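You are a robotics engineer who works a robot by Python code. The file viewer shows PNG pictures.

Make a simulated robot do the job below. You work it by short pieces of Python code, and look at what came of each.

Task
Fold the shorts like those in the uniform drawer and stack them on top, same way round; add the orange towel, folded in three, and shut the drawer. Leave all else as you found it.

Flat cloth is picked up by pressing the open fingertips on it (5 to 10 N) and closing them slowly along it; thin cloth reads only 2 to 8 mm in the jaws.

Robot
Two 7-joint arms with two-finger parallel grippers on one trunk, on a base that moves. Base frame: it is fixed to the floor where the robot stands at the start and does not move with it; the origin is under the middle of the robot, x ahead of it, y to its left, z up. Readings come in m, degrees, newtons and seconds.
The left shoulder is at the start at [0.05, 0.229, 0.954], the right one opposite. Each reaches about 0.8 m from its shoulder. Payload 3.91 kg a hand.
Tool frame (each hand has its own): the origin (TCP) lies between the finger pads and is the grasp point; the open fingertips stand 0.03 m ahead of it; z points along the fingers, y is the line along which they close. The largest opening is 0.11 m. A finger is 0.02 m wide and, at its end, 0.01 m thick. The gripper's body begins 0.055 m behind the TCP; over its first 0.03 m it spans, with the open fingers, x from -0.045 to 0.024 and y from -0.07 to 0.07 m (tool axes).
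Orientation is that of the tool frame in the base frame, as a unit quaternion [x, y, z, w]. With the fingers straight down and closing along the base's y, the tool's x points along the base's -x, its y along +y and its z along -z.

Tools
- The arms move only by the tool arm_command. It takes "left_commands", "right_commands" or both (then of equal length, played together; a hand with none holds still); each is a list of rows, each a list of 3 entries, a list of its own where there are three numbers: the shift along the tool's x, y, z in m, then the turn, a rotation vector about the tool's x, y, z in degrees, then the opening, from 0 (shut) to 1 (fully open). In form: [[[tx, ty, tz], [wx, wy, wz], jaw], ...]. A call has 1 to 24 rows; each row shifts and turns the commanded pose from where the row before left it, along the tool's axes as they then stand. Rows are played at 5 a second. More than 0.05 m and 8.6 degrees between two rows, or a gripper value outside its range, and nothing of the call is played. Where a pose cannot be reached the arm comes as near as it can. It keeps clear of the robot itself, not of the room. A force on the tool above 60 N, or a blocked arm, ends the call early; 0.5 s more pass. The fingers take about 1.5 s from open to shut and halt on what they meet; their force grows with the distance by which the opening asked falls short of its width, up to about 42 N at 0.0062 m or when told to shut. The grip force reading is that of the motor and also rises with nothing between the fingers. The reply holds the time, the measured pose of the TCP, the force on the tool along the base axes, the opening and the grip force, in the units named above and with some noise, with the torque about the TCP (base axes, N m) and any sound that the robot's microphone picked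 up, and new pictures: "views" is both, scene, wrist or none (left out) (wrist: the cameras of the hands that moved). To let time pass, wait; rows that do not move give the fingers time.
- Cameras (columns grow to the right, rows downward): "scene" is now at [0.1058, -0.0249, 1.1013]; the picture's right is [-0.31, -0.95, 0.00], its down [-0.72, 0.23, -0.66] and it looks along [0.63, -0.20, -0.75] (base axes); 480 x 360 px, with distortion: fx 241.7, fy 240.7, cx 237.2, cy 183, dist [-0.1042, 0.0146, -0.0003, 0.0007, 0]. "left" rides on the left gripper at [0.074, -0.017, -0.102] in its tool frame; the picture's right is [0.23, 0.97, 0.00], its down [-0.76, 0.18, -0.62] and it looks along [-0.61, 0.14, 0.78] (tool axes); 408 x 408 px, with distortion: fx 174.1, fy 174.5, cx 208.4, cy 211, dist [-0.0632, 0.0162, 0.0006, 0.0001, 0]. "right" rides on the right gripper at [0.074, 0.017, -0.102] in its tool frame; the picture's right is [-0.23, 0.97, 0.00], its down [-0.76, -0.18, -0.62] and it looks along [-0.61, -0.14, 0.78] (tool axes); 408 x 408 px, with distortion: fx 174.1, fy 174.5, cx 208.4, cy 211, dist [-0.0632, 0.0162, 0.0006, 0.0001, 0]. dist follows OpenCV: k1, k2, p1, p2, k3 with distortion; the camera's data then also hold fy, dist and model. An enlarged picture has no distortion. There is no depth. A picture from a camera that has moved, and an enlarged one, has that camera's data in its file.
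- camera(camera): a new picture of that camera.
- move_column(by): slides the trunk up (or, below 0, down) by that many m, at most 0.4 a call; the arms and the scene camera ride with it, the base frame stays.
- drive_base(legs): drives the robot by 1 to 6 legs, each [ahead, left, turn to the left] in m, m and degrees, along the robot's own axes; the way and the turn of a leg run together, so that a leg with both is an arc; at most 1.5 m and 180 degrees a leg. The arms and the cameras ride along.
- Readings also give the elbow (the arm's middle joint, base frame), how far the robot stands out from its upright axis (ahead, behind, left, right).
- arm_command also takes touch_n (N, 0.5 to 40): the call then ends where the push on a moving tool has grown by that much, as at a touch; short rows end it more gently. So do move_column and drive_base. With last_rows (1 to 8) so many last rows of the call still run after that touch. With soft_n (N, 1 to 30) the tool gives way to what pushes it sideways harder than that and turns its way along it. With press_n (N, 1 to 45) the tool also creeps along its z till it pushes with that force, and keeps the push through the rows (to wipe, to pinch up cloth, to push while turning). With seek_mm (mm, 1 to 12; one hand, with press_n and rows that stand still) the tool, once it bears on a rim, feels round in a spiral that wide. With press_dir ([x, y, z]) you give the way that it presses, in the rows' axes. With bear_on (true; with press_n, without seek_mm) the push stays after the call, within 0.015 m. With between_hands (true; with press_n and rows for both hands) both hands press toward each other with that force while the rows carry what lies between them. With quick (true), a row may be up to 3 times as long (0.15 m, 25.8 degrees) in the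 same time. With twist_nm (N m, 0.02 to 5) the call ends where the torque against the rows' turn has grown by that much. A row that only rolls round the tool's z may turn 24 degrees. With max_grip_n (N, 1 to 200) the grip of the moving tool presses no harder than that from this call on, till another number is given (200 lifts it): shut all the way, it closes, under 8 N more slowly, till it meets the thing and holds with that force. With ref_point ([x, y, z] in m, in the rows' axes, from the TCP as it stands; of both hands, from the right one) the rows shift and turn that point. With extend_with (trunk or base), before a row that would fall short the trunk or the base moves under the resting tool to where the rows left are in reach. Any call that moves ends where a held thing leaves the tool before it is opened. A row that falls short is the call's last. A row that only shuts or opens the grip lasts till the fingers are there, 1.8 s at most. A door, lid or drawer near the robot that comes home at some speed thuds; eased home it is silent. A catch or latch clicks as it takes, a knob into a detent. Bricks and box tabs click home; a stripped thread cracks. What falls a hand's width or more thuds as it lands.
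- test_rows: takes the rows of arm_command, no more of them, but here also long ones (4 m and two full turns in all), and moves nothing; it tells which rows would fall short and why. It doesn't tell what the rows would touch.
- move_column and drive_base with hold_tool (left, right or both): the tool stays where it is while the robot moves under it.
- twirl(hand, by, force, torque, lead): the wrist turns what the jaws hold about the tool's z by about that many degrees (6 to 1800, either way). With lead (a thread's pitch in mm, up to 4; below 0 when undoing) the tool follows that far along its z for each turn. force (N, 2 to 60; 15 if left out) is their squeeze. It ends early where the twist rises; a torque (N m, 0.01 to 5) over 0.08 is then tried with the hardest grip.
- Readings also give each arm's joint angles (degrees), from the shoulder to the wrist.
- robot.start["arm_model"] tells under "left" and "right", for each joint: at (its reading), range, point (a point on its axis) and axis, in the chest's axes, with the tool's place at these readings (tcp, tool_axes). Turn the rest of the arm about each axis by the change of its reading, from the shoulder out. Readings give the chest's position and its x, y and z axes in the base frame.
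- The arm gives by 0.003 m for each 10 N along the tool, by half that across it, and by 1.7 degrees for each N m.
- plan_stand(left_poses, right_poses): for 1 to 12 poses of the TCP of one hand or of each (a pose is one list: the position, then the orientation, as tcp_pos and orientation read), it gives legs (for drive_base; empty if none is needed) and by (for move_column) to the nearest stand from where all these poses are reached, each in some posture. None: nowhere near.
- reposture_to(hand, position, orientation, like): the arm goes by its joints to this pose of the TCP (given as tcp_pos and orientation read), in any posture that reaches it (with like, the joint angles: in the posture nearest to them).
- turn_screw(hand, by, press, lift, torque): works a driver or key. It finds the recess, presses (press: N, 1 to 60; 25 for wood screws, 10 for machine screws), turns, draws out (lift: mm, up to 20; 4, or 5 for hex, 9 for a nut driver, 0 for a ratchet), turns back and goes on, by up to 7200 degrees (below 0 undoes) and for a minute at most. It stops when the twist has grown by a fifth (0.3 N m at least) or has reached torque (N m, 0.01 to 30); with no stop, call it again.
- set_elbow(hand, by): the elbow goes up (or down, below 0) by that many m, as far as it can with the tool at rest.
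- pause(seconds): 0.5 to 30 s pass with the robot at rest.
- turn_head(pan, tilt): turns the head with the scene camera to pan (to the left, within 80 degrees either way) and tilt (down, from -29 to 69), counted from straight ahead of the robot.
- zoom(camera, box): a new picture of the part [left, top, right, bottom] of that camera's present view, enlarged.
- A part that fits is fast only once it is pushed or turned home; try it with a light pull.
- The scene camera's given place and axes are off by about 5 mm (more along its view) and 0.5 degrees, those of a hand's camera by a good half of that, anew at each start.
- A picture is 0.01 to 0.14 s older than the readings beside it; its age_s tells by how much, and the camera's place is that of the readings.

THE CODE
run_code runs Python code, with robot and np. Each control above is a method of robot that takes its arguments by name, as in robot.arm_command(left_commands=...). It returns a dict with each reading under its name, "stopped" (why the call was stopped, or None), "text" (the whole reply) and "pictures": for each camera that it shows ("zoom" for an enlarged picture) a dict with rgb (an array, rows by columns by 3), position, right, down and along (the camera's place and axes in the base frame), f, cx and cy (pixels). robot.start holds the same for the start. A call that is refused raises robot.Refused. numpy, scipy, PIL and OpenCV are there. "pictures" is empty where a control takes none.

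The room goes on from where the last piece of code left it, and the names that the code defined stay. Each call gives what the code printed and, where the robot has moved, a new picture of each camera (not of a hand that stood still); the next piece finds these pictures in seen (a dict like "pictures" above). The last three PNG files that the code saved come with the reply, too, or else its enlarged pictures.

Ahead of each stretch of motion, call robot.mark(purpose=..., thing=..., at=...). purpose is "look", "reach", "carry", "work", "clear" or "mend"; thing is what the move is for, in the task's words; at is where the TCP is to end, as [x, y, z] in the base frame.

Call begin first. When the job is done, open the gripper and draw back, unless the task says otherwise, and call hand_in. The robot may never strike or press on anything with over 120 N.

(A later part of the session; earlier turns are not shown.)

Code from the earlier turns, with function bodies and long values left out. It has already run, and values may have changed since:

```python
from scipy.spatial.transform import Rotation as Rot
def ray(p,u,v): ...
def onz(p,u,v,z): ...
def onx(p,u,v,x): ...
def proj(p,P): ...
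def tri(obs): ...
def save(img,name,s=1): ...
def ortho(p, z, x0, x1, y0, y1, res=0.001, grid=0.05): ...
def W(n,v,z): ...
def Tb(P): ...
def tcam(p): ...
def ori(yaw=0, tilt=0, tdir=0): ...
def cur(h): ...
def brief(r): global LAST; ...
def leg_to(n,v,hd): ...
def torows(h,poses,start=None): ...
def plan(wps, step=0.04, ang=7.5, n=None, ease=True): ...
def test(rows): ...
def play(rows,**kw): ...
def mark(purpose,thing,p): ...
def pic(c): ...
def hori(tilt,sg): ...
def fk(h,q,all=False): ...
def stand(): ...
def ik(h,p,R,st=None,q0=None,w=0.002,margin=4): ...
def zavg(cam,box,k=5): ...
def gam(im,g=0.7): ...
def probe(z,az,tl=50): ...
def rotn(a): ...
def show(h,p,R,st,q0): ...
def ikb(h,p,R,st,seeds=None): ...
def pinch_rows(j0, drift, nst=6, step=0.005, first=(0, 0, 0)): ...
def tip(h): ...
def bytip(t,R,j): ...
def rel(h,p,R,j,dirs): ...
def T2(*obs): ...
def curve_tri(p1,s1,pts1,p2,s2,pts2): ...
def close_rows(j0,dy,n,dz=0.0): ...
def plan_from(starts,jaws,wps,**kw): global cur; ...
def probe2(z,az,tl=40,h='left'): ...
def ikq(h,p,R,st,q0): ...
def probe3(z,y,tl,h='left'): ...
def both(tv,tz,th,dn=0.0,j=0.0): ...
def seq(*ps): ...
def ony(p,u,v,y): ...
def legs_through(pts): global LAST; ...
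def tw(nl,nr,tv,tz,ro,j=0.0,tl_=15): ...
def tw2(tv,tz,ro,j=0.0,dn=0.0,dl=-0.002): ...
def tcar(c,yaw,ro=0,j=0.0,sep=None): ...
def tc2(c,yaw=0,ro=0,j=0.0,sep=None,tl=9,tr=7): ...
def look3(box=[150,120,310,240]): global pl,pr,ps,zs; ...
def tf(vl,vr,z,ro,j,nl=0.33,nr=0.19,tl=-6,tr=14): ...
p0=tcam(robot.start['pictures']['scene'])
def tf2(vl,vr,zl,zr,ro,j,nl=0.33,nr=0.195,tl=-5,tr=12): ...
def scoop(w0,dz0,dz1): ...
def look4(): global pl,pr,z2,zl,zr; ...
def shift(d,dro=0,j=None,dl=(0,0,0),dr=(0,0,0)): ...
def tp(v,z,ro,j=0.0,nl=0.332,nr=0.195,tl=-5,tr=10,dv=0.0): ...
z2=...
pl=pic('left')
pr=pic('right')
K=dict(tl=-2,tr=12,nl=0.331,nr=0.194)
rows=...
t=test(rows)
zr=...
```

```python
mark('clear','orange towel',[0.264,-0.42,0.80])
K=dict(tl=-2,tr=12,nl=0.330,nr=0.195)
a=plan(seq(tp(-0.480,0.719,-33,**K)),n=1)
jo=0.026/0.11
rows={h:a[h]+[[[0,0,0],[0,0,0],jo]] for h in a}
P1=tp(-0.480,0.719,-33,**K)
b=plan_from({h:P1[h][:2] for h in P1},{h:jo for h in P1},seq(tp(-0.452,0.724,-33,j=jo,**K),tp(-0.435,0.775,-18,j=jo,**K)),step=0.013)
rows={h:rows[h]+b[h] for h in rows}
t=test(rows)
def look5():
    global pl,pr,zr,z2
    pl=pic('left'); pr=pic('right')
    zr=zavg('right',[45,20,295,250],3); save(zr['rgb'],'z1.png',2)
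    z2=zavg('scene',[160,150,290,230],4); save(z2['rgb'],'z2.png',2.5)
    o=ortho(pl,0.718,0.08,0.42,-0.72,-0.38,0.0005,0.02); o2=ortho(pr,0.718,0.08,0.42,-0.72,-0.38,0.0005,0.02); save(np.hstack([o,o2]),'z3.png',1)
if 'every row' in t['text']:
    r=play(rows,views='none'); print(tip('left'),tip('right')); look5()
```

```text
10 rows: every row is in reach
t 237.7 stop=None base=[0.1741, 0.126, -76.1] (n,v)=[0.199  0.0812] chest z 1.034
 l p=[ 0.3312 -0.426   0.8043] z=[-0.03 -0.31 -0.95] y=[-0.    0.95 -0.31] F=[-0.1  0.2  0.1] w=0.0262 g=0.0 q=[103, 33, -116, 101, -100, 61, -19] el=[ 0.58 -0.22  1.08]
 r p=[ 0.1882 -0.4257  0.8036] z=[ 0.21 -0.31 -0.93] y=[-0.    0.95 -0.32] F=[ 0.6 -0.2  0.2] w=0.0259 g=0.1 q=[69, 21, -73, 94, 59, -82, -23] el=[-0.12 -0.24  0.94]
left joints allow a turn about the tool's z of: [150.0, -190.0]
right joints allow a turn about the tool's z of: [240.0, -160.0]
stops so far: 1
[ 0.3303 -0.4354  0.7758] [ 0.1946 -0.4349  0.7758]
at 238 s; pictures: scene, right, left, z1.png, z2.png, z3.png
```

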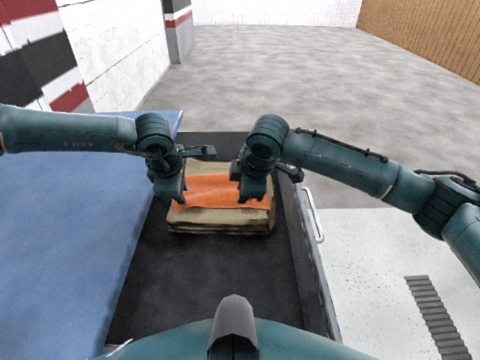

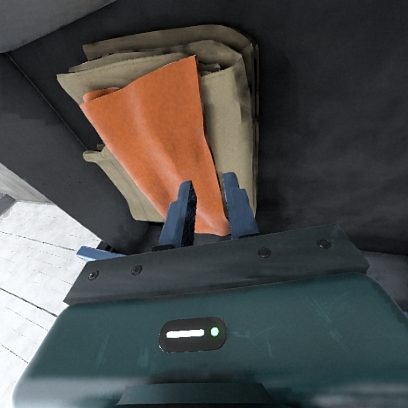

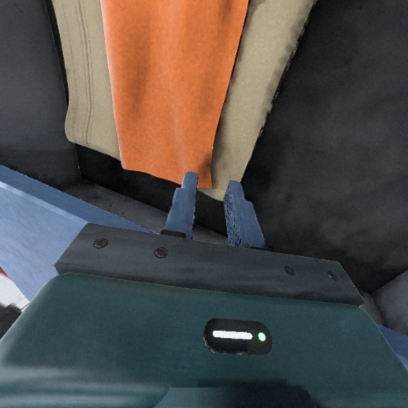

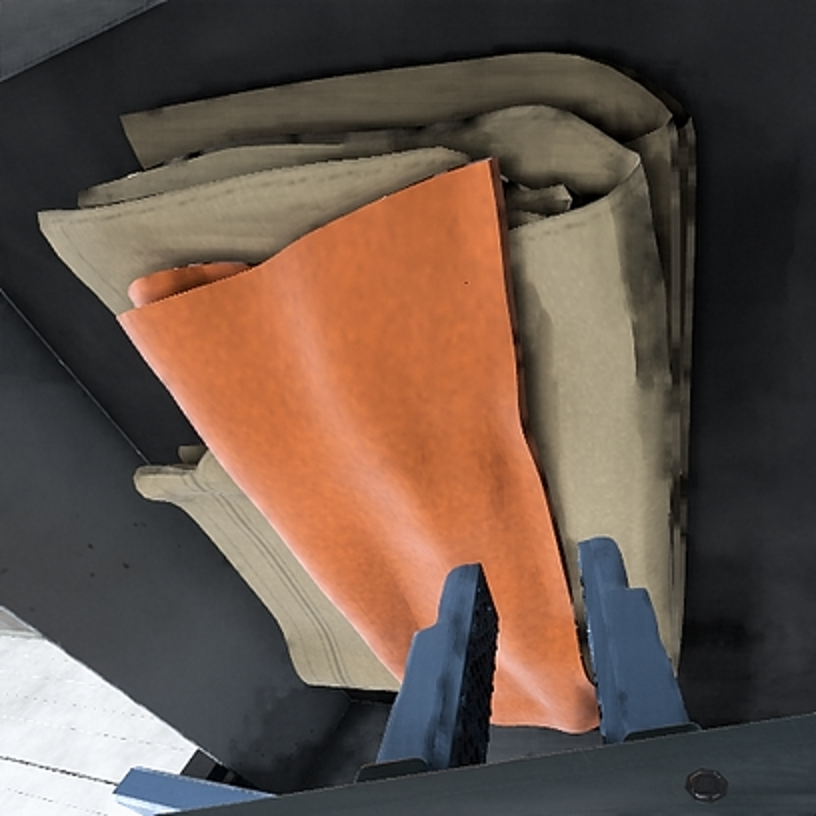

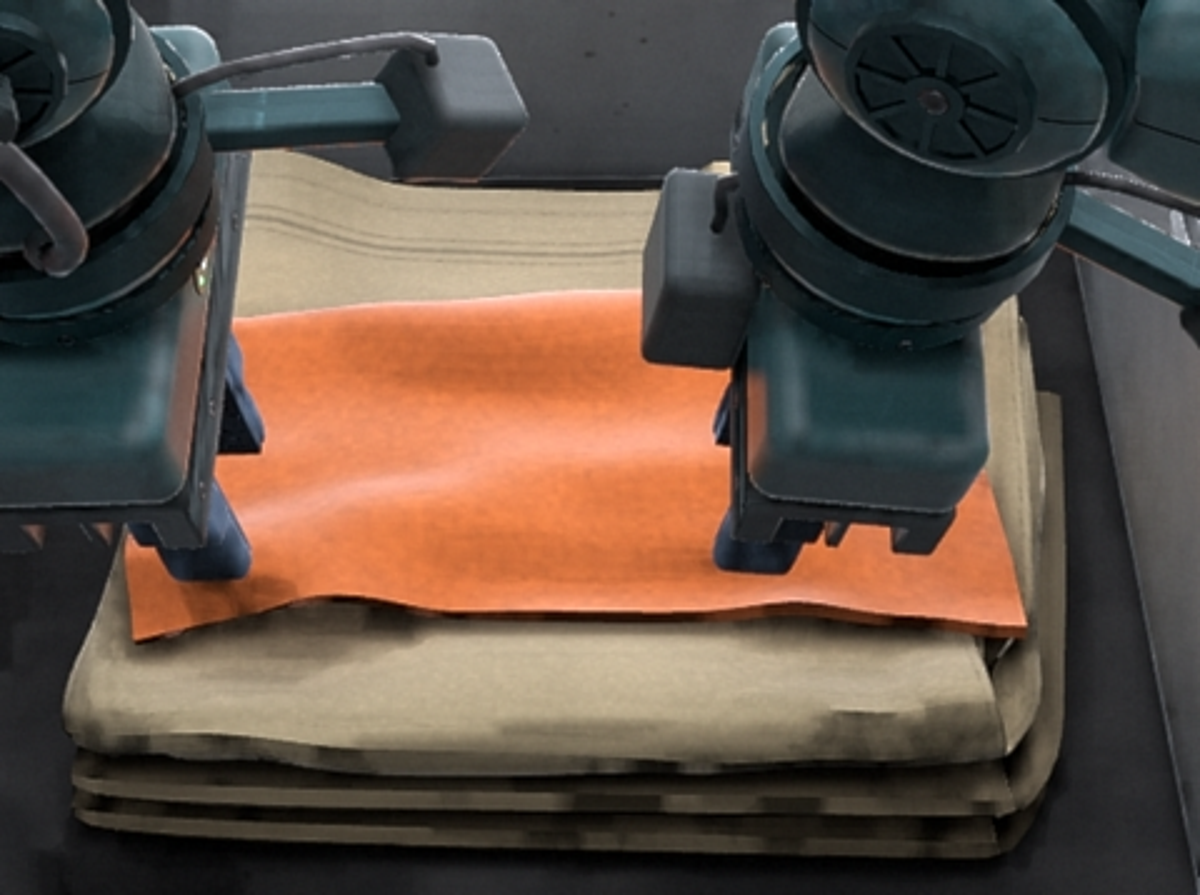

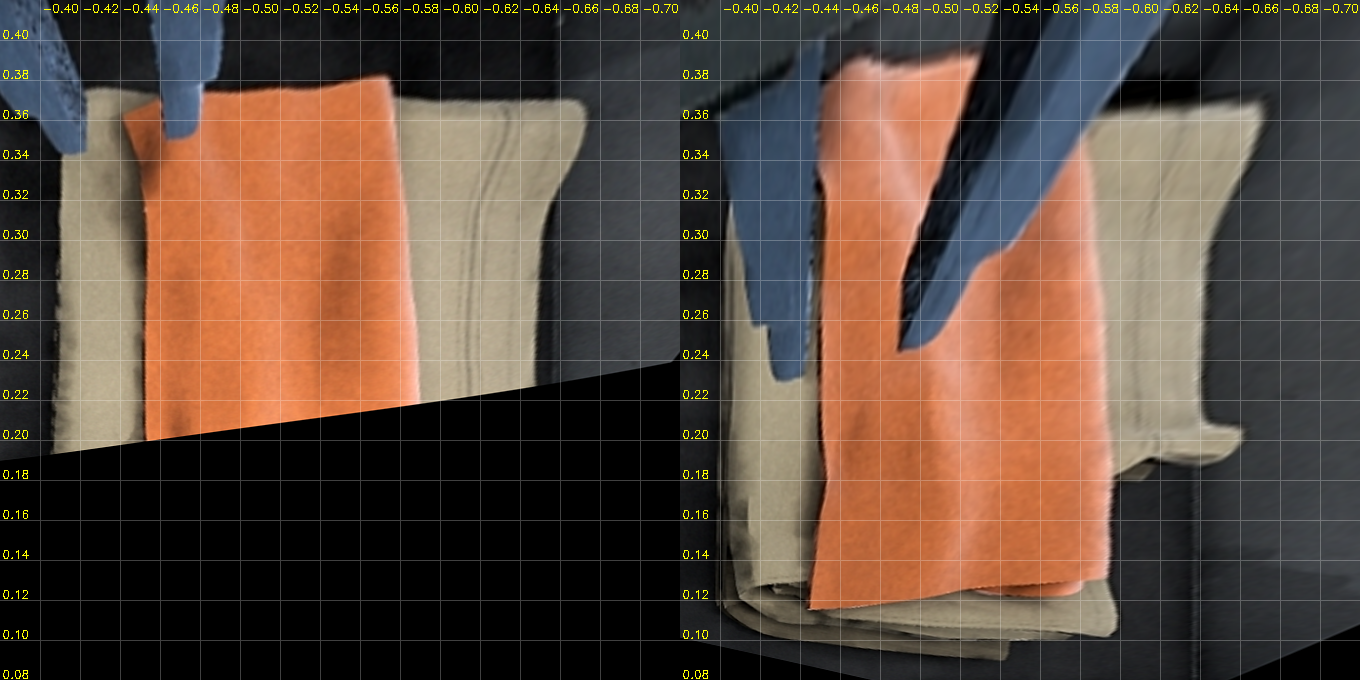

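```python
za=zavg('right',[70,50,210,130],6); save(gam(za['rgb']),'z1.png',2.5)
zb=zavg('left',[90,80,250,220],6); save(gam(zb['rgb']),'z2.png',2.5)
zc=zavg('scene',[168,185,278,225],8); save(gam(zc['rgb']),'z3.png',2.8)
```

```text
at 238 s; pictures: z1.png, z2.png, z3.png
```

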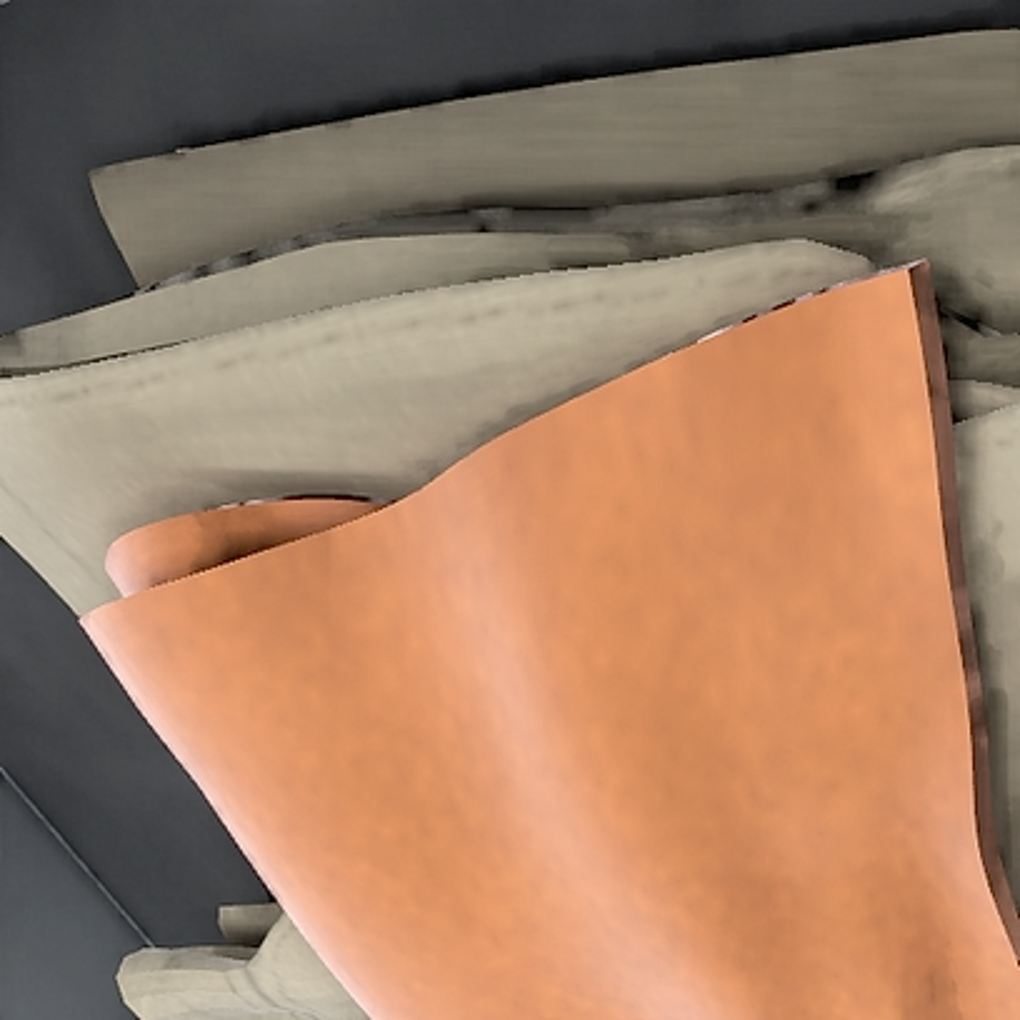

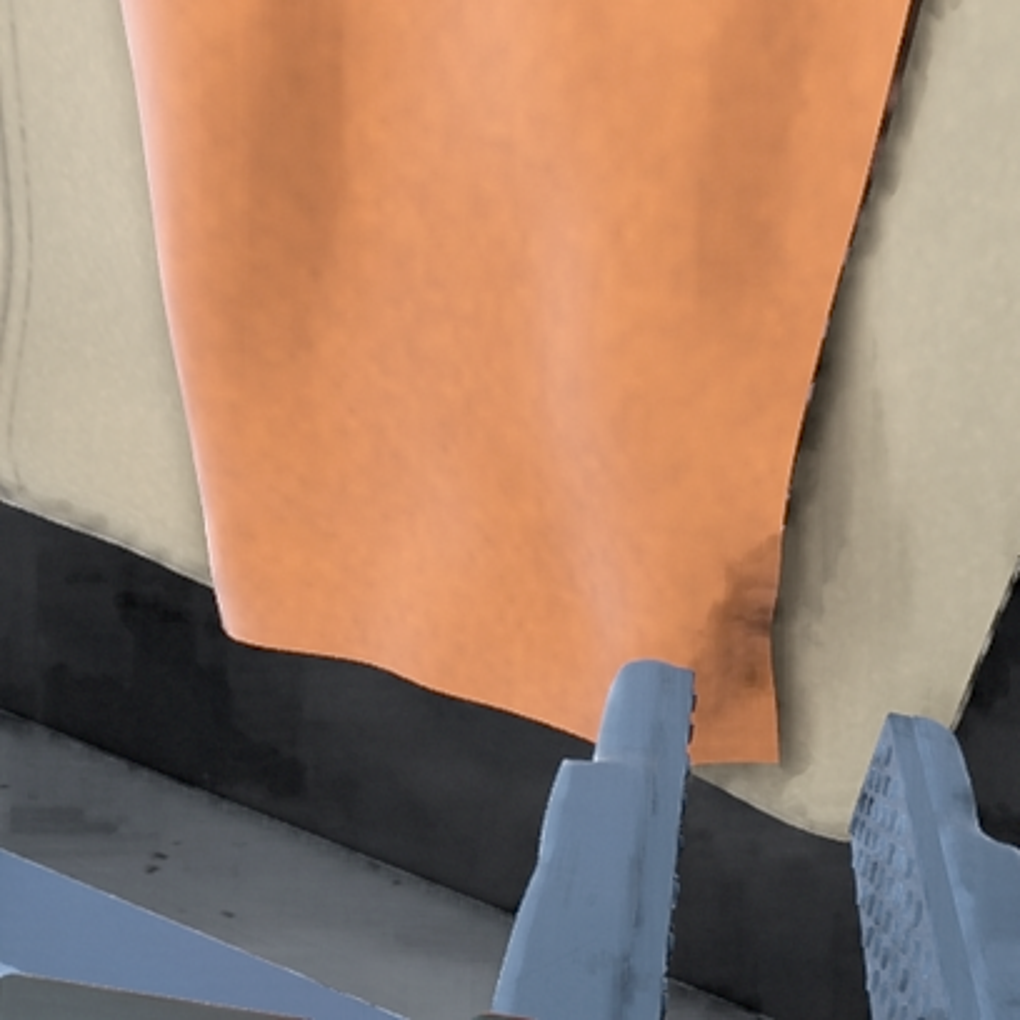

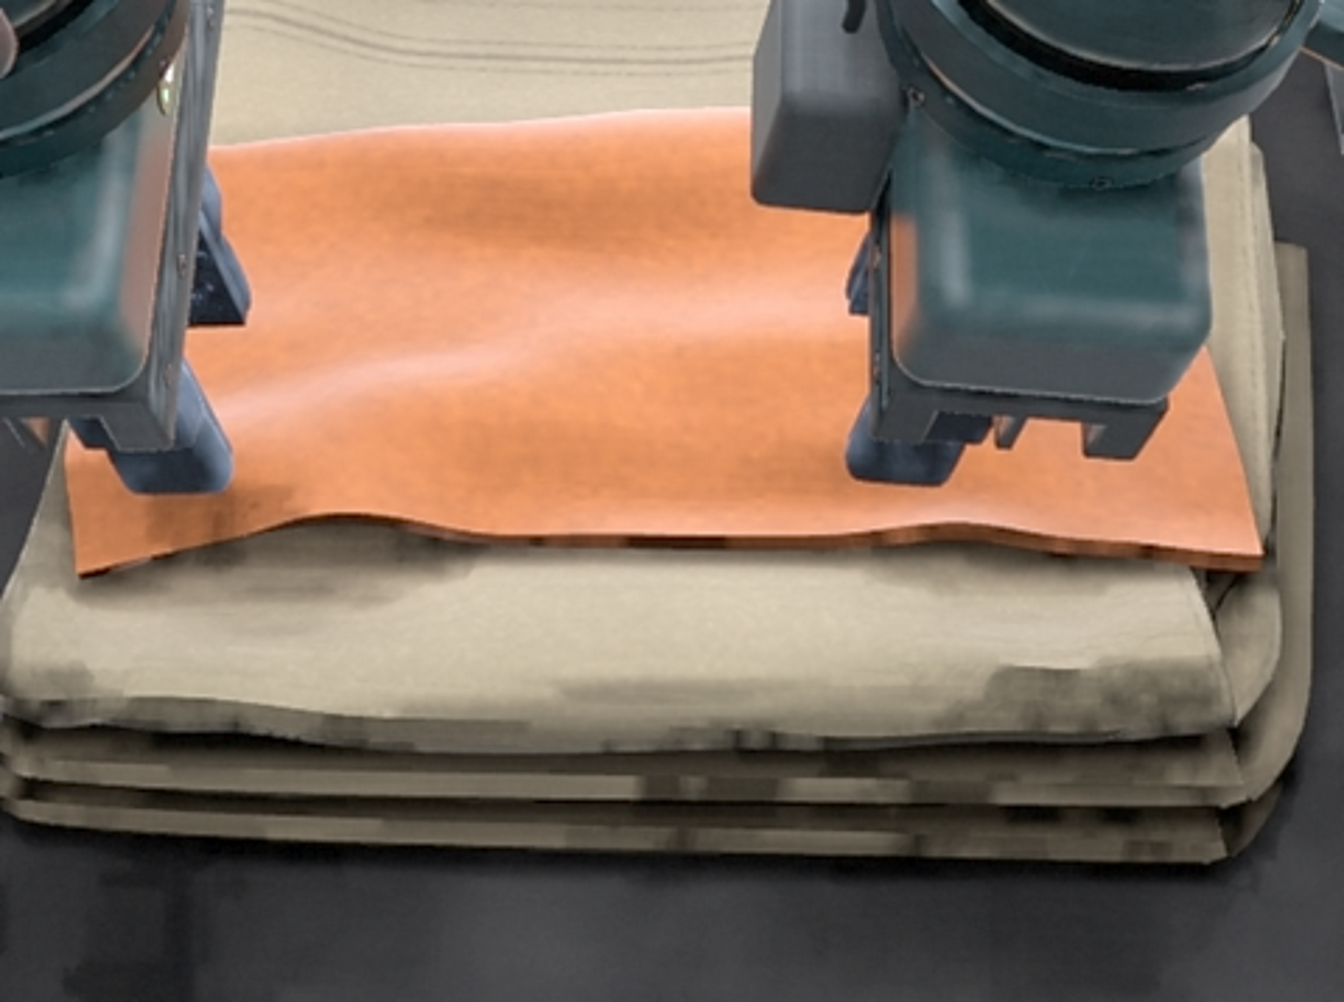

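```python
mark('work','orange towel',[0.255,-0.55,0.74])
K=dict(tl=0,tr=8,nl=0.328,nr=0.178)
A=tp(-0.532,0.7095,-14,dv=0.002,**K)
rows=plan(seq(tp(-0.515,0.750,-14,**K),tp(-0.531,0.726,-14,dv=0.002,**K),A),step=0.016)
B=tp(-0.561,0.7085,-16,dv=0.005,**K)
rows2=plan_from({h:A[h][:2] for h in A},{h:0.0 for h in A},seq(B),step=0.005,ease=False)
t=test({h:rows[h]+rows2[h] for h in rows})
if 'every row' in t['text']:
    r=play(rows,views='none'); print(tip('left'),tip('right'))
```

```text
17 rows: every row is in reach
t 240.3 stop=None base=[0.1741, 0.126, -76.1] (n,v)=[0.199  0.0812] chest z 1.034
 l p=[ 0.3277 -0.5228  0.7384] z=[-0.   -0.24 -0.97] y=[-0.    0.97 -0.24] F=[-0.2  0.5  0.8] w=0.0000 g=30.8 q=[90, 18, -114, 65, -90, 59, -41] el=[ 0.51 -0.26  1.03]
 r p=[ 0.173  -0.5267  0.7383] z=[ 0.14 -0.24 -0.96] y=[-0.    0.97 -0.24] F=[0.7 0.  0.9] w=0.0000 g=30.9 q=[71, 8, -75, 55, 63, -73, -45] el=[-0.05 -0.26  0.94]
left joints allow a turn about the tool's z of: [130.0, -210.0]
right joints allow a turn about the tool's z of: [240.0, -130.0]
stops so far: 1
[ 0.3277 -0.53    0.7093] [ 0.1771 -0.5339  0.7095]
at 240 s; pictures: scene, right, left
```

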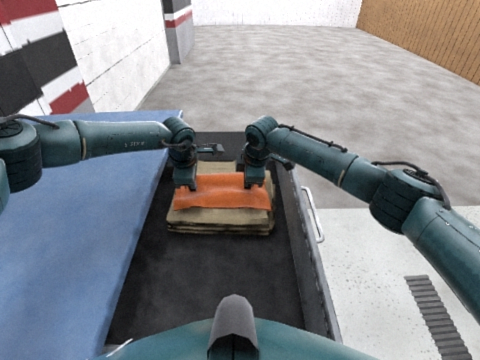

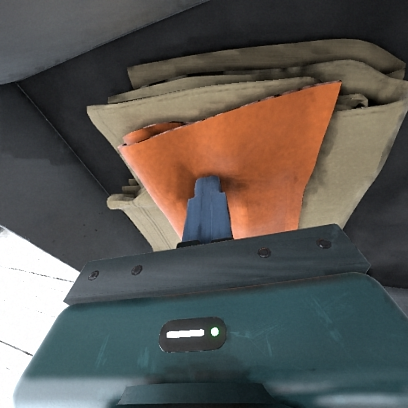

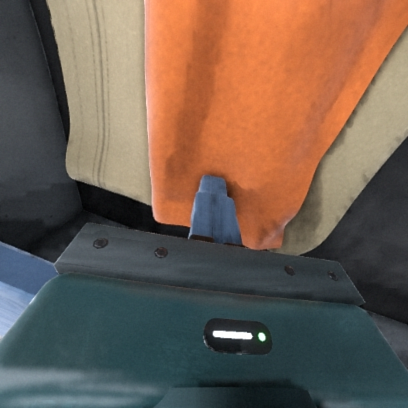

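```python
B=tp(-0.560,0.7085,-16,dv=0.005,**K)
r=play(plan(seq(B),step=0.005,ease=False),views='none'); print(tip('left'),tip('right')); look5()
```

```text
t 242.4 stop=None base=[0.1741, 0.126, -76.1] (n,v)=[0.199  0.0812] chest z 1.034
 l p=[ 0.3283 -0.5469  0.7372] z=[-0.   -0.27 -0.96] y=[-0.    0.96 -0.27] F=[-0.   0.7  0.9] w=0.0000 g=31.2 q=[89, 15, -113, 57, -90, 58, -46] el=[ 0.49 -0.26  1.02]
 r p=[ 0.1737 -0.5569  0.7373] z=[ 0.14 -0.27 -0.95] y=[-0.    0.96 -0.27] F=[0.7 0.4 0.4] w=0.0000 g=31.1 q=[72, 3, -74, 43, 64, -70, -52] el=[-0.02 -0.26  0.94]
left joints allow a turn about the tool's z of: [120.0, -220.0]
right joints allow a turn about the tool's z of: [230.0, -120.0]
stops so far: 1
[ 0.3283 -0.5551  0.7083] [ 0.1777 -0.565   0.7087]
at 244 s; pictures: scene, right, left, z1.png, z2.png, z3.png
```

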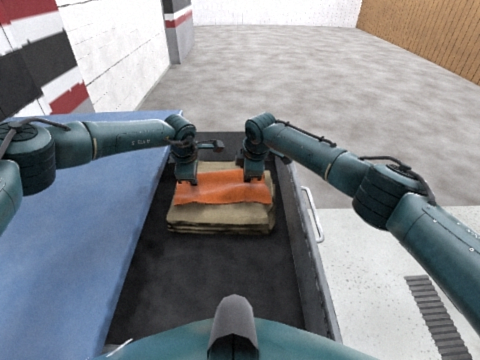

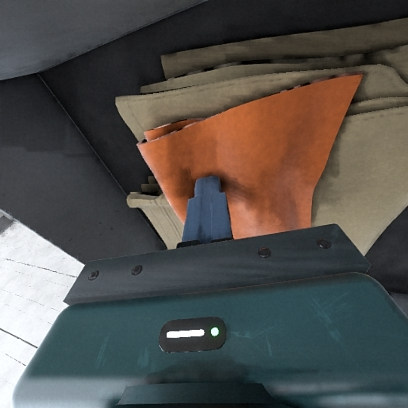

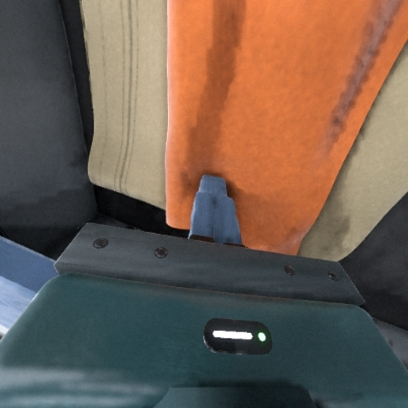

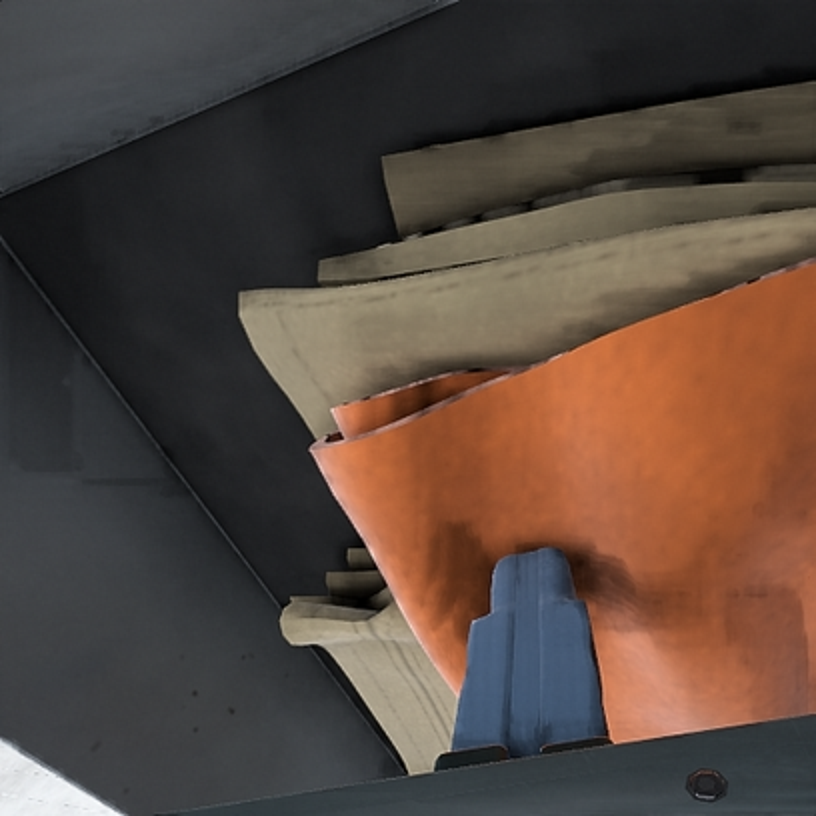

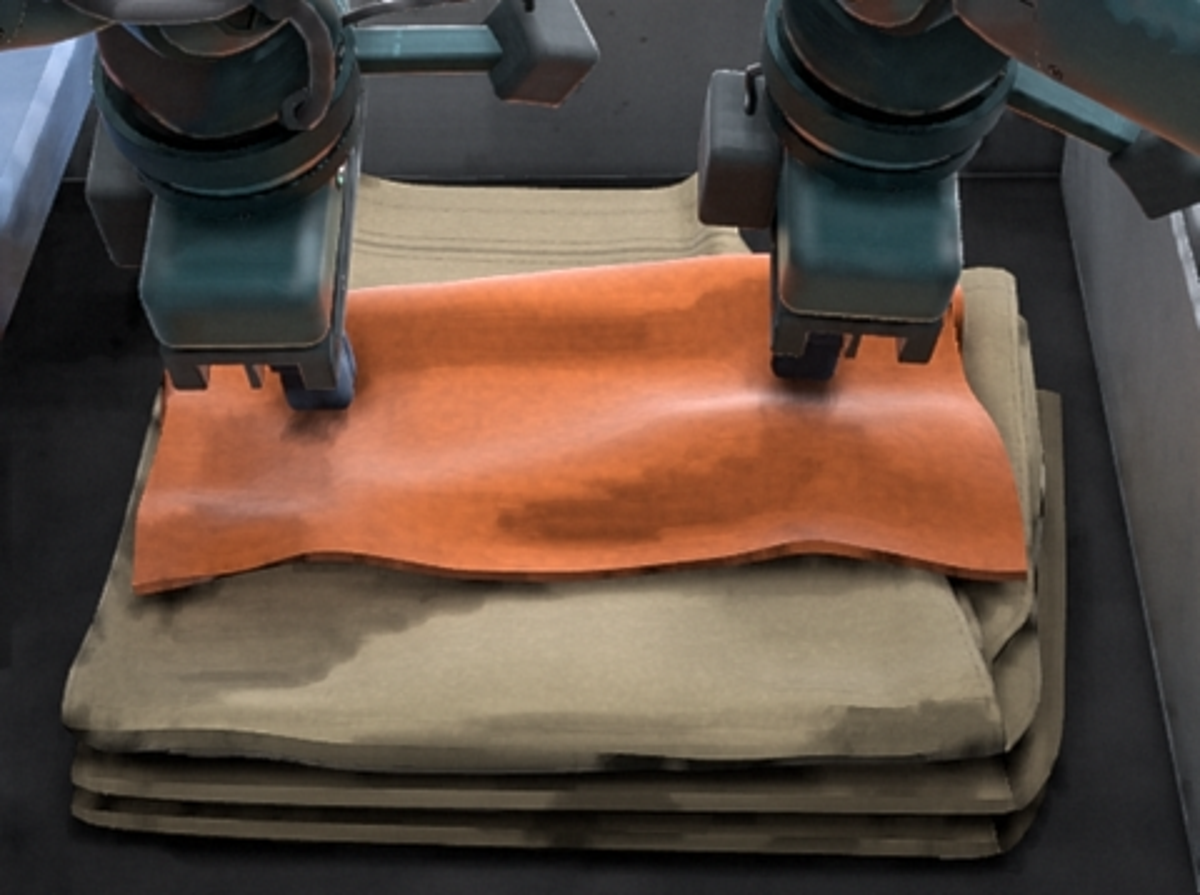

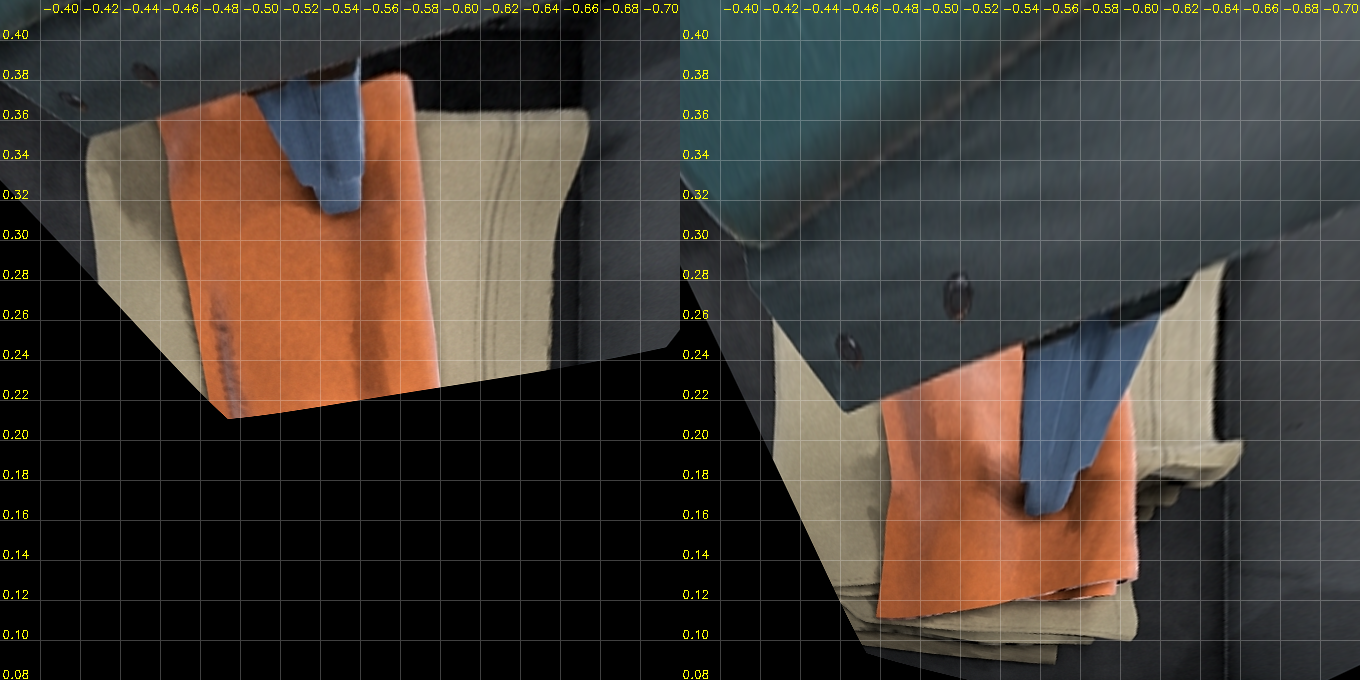

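```python
for u,v in [(343,360),(368,428)]: print('panel left edge',np.round(onx(p0,u/2,v/2,0.41),3))
mark('clear','orange towel',[0.14,-0.52,0.83])
wl=[bytip([0.325,-0.548,0.76],rotn(-15)*ori(0,0,0),0),bytip([0.335,-0.49,0.87],rotn(-12)*ori(0,0,0),0.2),bytip([0.40,-0.40,0.93],rotn(-10)*ori(0,0,0),0.5)]
wr=[bytip([0.176,-0.558,0.75],rotn(-15)*ori(0,9,0),0),bytip([0.165,-0.54,0.785],rotn(-12)*ori(0,15,0),0),bytip([0.14,-0.52,0.81],rotn(-10)*ori(0,24,0),0)]
rows=plan({'left':wl,'right':wr},step=0.03)
t=test(rows)
if 'every row' in t['text']:
    r=play(rows,views='none'); print(tip('left'),tip('right')); look5()
    zr=zavg('right',[100,120,320,300],5); save(gam(zr['rgb']),'z1.png',2.5)
```

```text
panel left edge [ 0.41  -0.101  0.774]
panel left edge [ 0.41  -0.105  0.659]
12 rows: every row is in reach
t 247.0 stop=None base=[0.1741, 0.126, -76.1] (n,v)=[0.199  0.0812] chest z 1.034
 l p=[ 0.4009 -0.3937  0.9586] z=[ 0.   -0.18 -0.98] y=[-0.    0.98 -0.18] F=[0. 0. 0.] w=0.0554 g=0.0 q=[119, 45, -107, 102, -78, 84, -36] el=[ 0.63 -0.17  1.14]
 r p=[ 0.1274 -0.5144  0.8365] z=[ 0.41 -0.16 -0.9 ] y=[ 0.01  0.98 -0.17] F=[ 0.5 -0.4 -0.1] w=0.0000 g=31.2 q=[72, 22, -63, 68, 79, -79, -51] el=[-0.13 -0.25  0.95]
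left joints allow a turn about the tool's z of: [130.0, -220.0]
right joints allow a turn about the tool's z of: [230.0, -120.0]
stops so far: 1
[ 0.4009 -0.3991  0.9291] [ 0.1397 -0.5193  0.8096]
at 247 s; pictures: scene, right, left, z2.png, z3.png, z1.png
```

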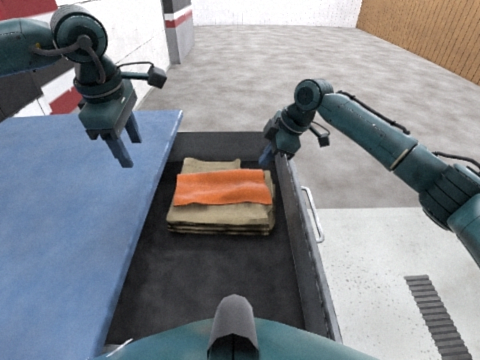

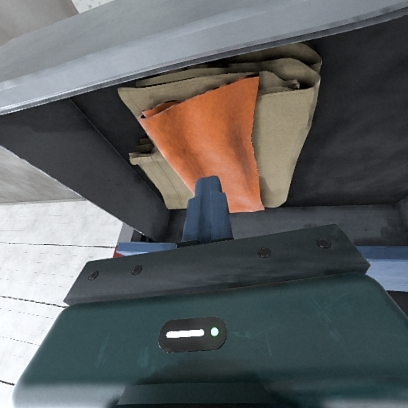

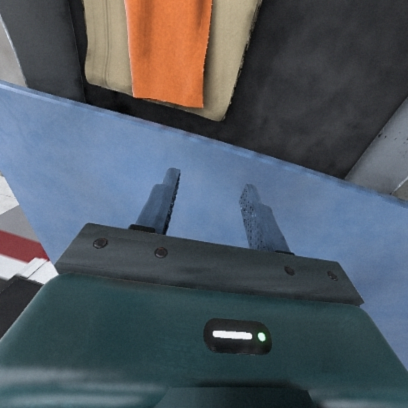

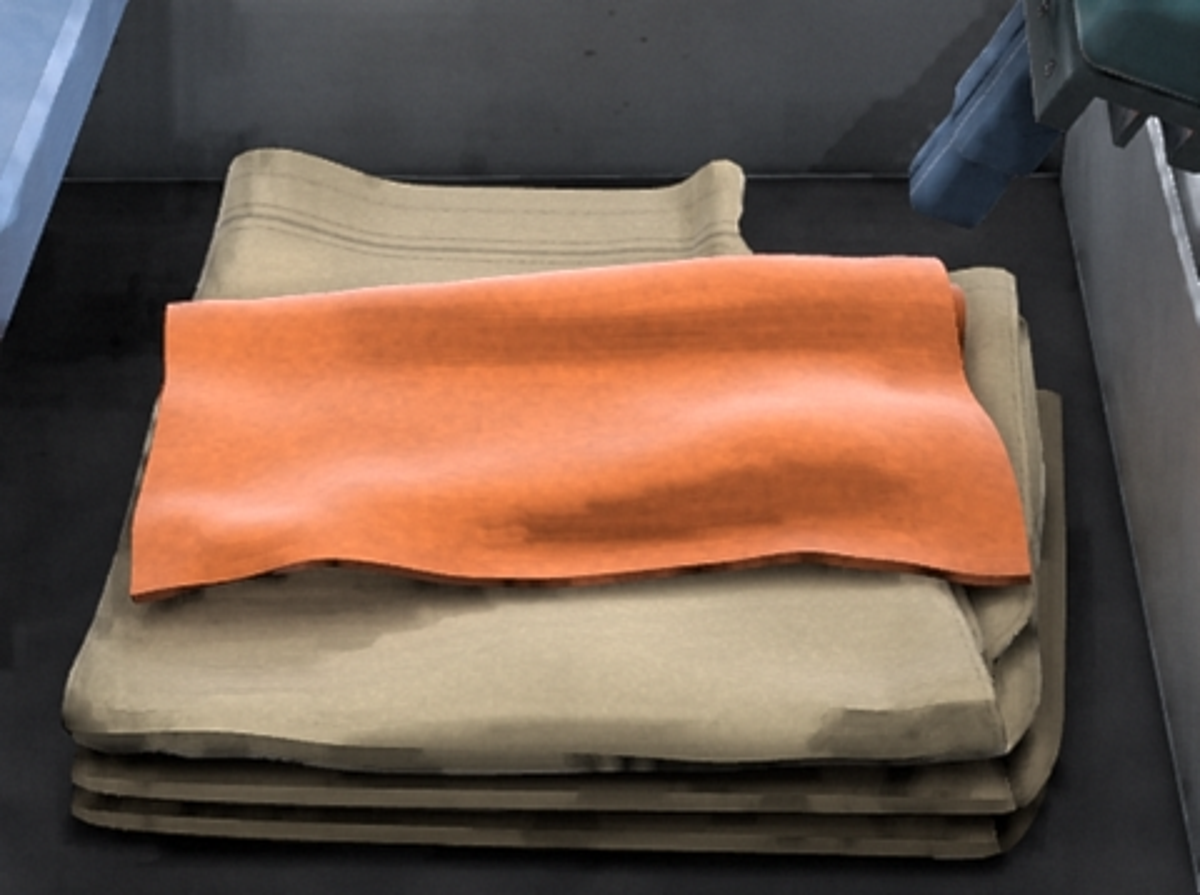

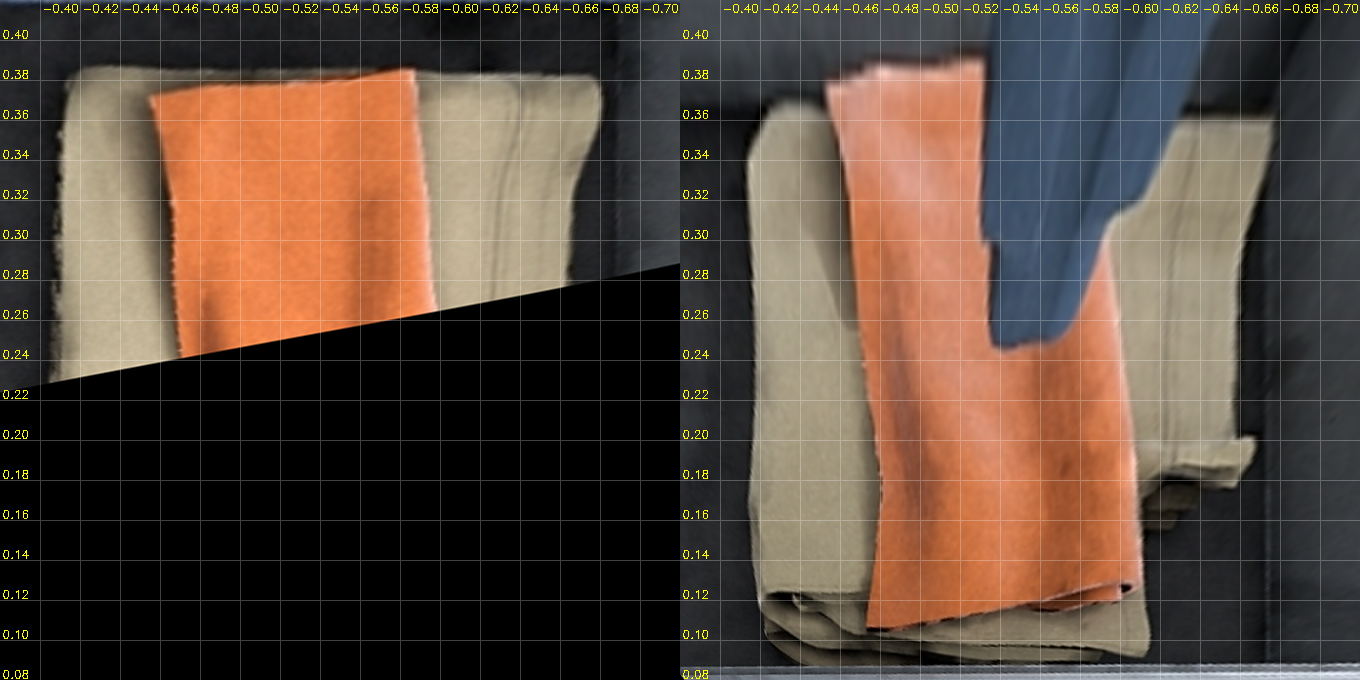

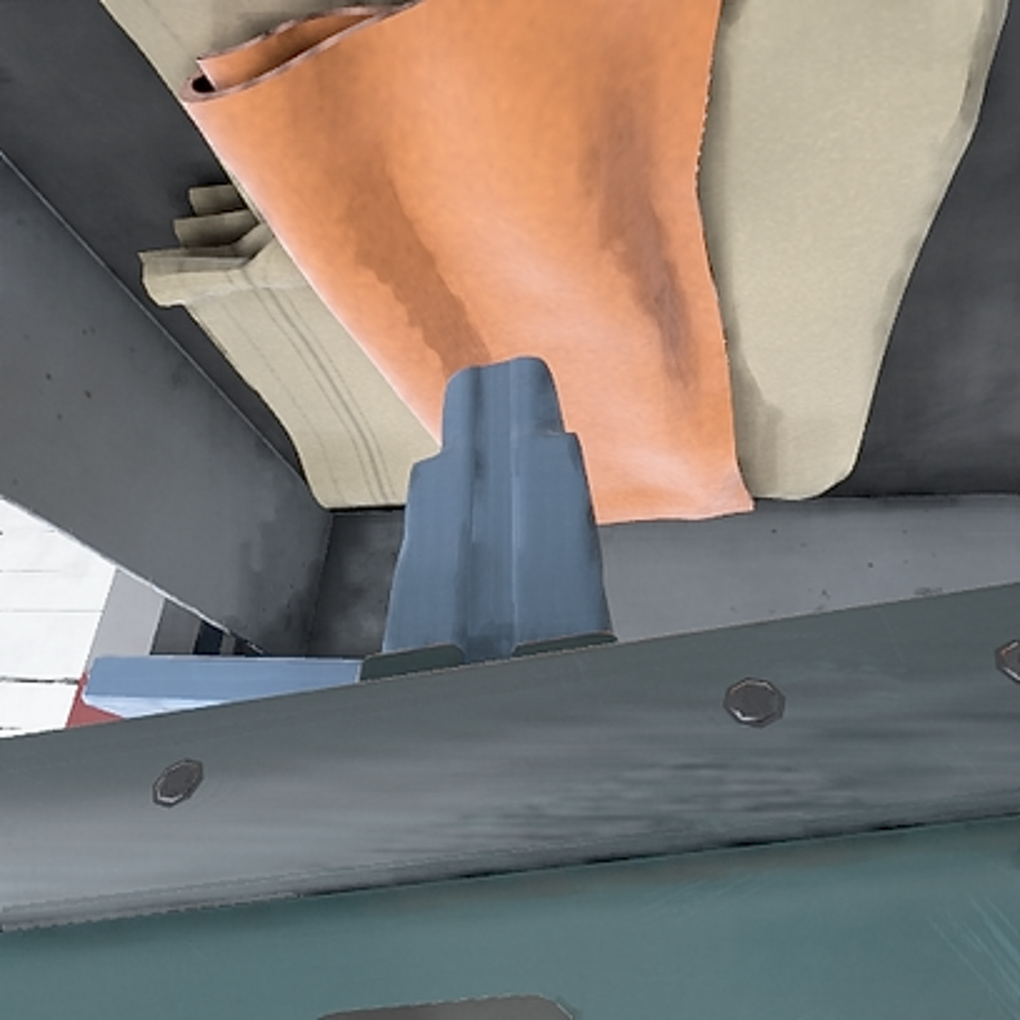

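```python
zr=zavg('right',[125,55,275,145],6); save(gam(zr['rgb']),'z1.png',2.5)
Rp=lambda yaw,t: Rot.from_euler('z',yaw,degrees=True)*ori(0,t,0)
wr=[bytip([0.09,-0.47,0.86],rotn(-6)*Rp(-4,38),0),bytip([0.02,-0.40,0.845],Rp(-10,55),0),bytip([0.0,-0.375,0.79],Rp(-12,63),0),bytip([0.012,-0.37,0.758],Rp(-12,65),0)]
rowsA=plan({'right':wr},step=0.03)
test(rowsA)
push=[bytip([0.2,-0.37,0.758],Rp(-8,65),0),bytip([0.415,-0.37,0.758],Rp(-4,65),0)]
rowsB=plan_from({'right':wr[-1][:2]},{'right':0},{'right':push},step=0.04)
test({'right':rowsA['right']+rowsB['right']})
# clearance of hand points against the front panel and handle along the way
pts=np.array([[x,y,z] for x,y,z in [(0.01,0.01,0.03),(-0.01,0.01,0.03),(0.01,-0.01,0.03),(-0.01,-0.01,0.03),(0.024,0.07,-0.055),(0.024,-0.07,-0.055),(-0.045,0.03,-0.06),(-0.045,-0.03,-0.06),(0.105,0.035,-0.09),(0.105,0,-0.09),(0.06,0.017,-0.08),(0.105,0.02,-0.13)]])
def boxd(P,lo,hi): return np.linalg.norm(np.maximum(np.maximum(np.array(lo)-P,P-np.array(hi)),0),axis=1)
p,R=cur('right')
for row in rowsA['right']:
    p=p+R.apply(row[0]); R=R*Rot.from_rotvec(np.radians(row[1])); P=p+R.apply(pts)
    d1=boxd(P,[0.035,-0.75,0.645],[0.066,-0.1,0.787]); d2=boxd(P,[-0.003,-0.52,0.714],[0.035,-0.33,0.73])
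    print((p+R.apply([0,0,0.03])).round(3),d1.min().round(3),d1.argmin(),d2.min().round(3),d2.argmin())
```

```text
11 rows: every row is in reach
23 rows: every row is in reach
[ 0.13  -0.51   0.825] 0.064 0 0.124 0
[ 0.114 -0.494  0.846] 0.066 0 0.13 0
[ 0.096 -0.477  0.859] 0.068 0 0.133 0
[ 0.077 -0.458  0.86 ] 0.066 0 0.128 0
[ 0.056 -0.437  0.857] 0.063 0 0.121 0
[ 0.035 -0.416  0.852] 0.057 0 0.114 0
[ 0.019 -0.399  0.845] 0.053 0 0.106 0
[ 0.007 -0.386  0.825] 0.043 0 0.086 0
[ 0.    -0.377  0.797] 0.034 1 0.058 0
[ 0.005 -0.371  0.77 ] 0.023 1 0.031 0
[ 0.012 -0.37   0.758] 0.017 1 0.019 0
at 247 s; pictures: scene, z1.png
```

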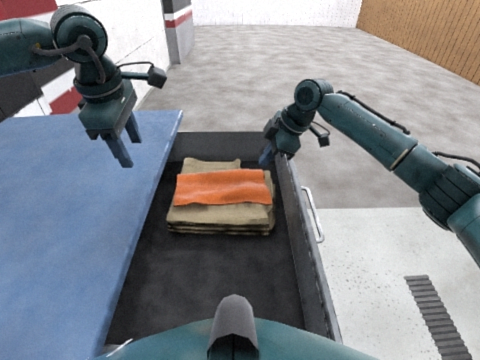

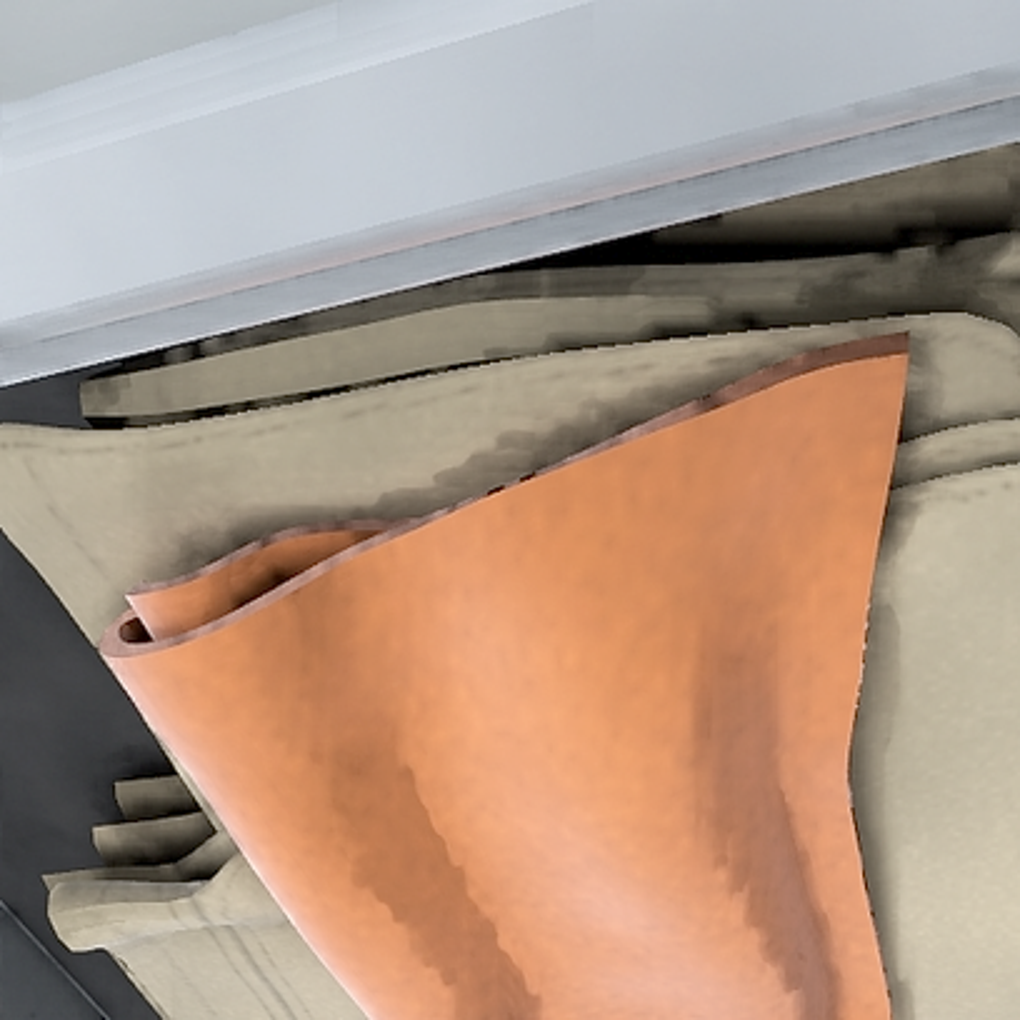

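```python
mark('reach','uniform drawer',[-0.015,-0.365,0.77])
r=play(rowsA,views='both'); print(tip('right'))
z2=zavg('scene',[240,140,380,260],3); save(z2['rgb'],'z2.png',2)
```

```text
t 250.0 stop=None base=[0.1741, 0.126, -76.1] (n,v)=[0.199  0.0812] chest z 1.033
 l p=[ 0.4003 -0.3941  0.9585] z=[ 0.   -0.18 -0.98] y=[-0.    0.98 -0.18] F=[-0.3  0.1  0.2] w=0.0554 g=0.0 q=[119, 44, -107, 102, -78, 84, -36] el=[ 0.63 -0.17  1.14]
 r p=[-0.0152 -0.3657  0.7708] z=[ 0.89 -0.19 -0.42] y=[ 0.21  0.98 -0.  ] F=[ 0.8 -0.9  0.1] w=0.0000 g=31.0 q=[23, 57, -34, 96, 121, -57, -76] el=[-0.29 -0.05  0.88]
right joints allow a turn about the tool's z of: [270.0, -100.0]
stops so far: 1
[ 0.0114 -0.3713  0.7581]
at 250 s; pictures: scene, right, z2.png
```

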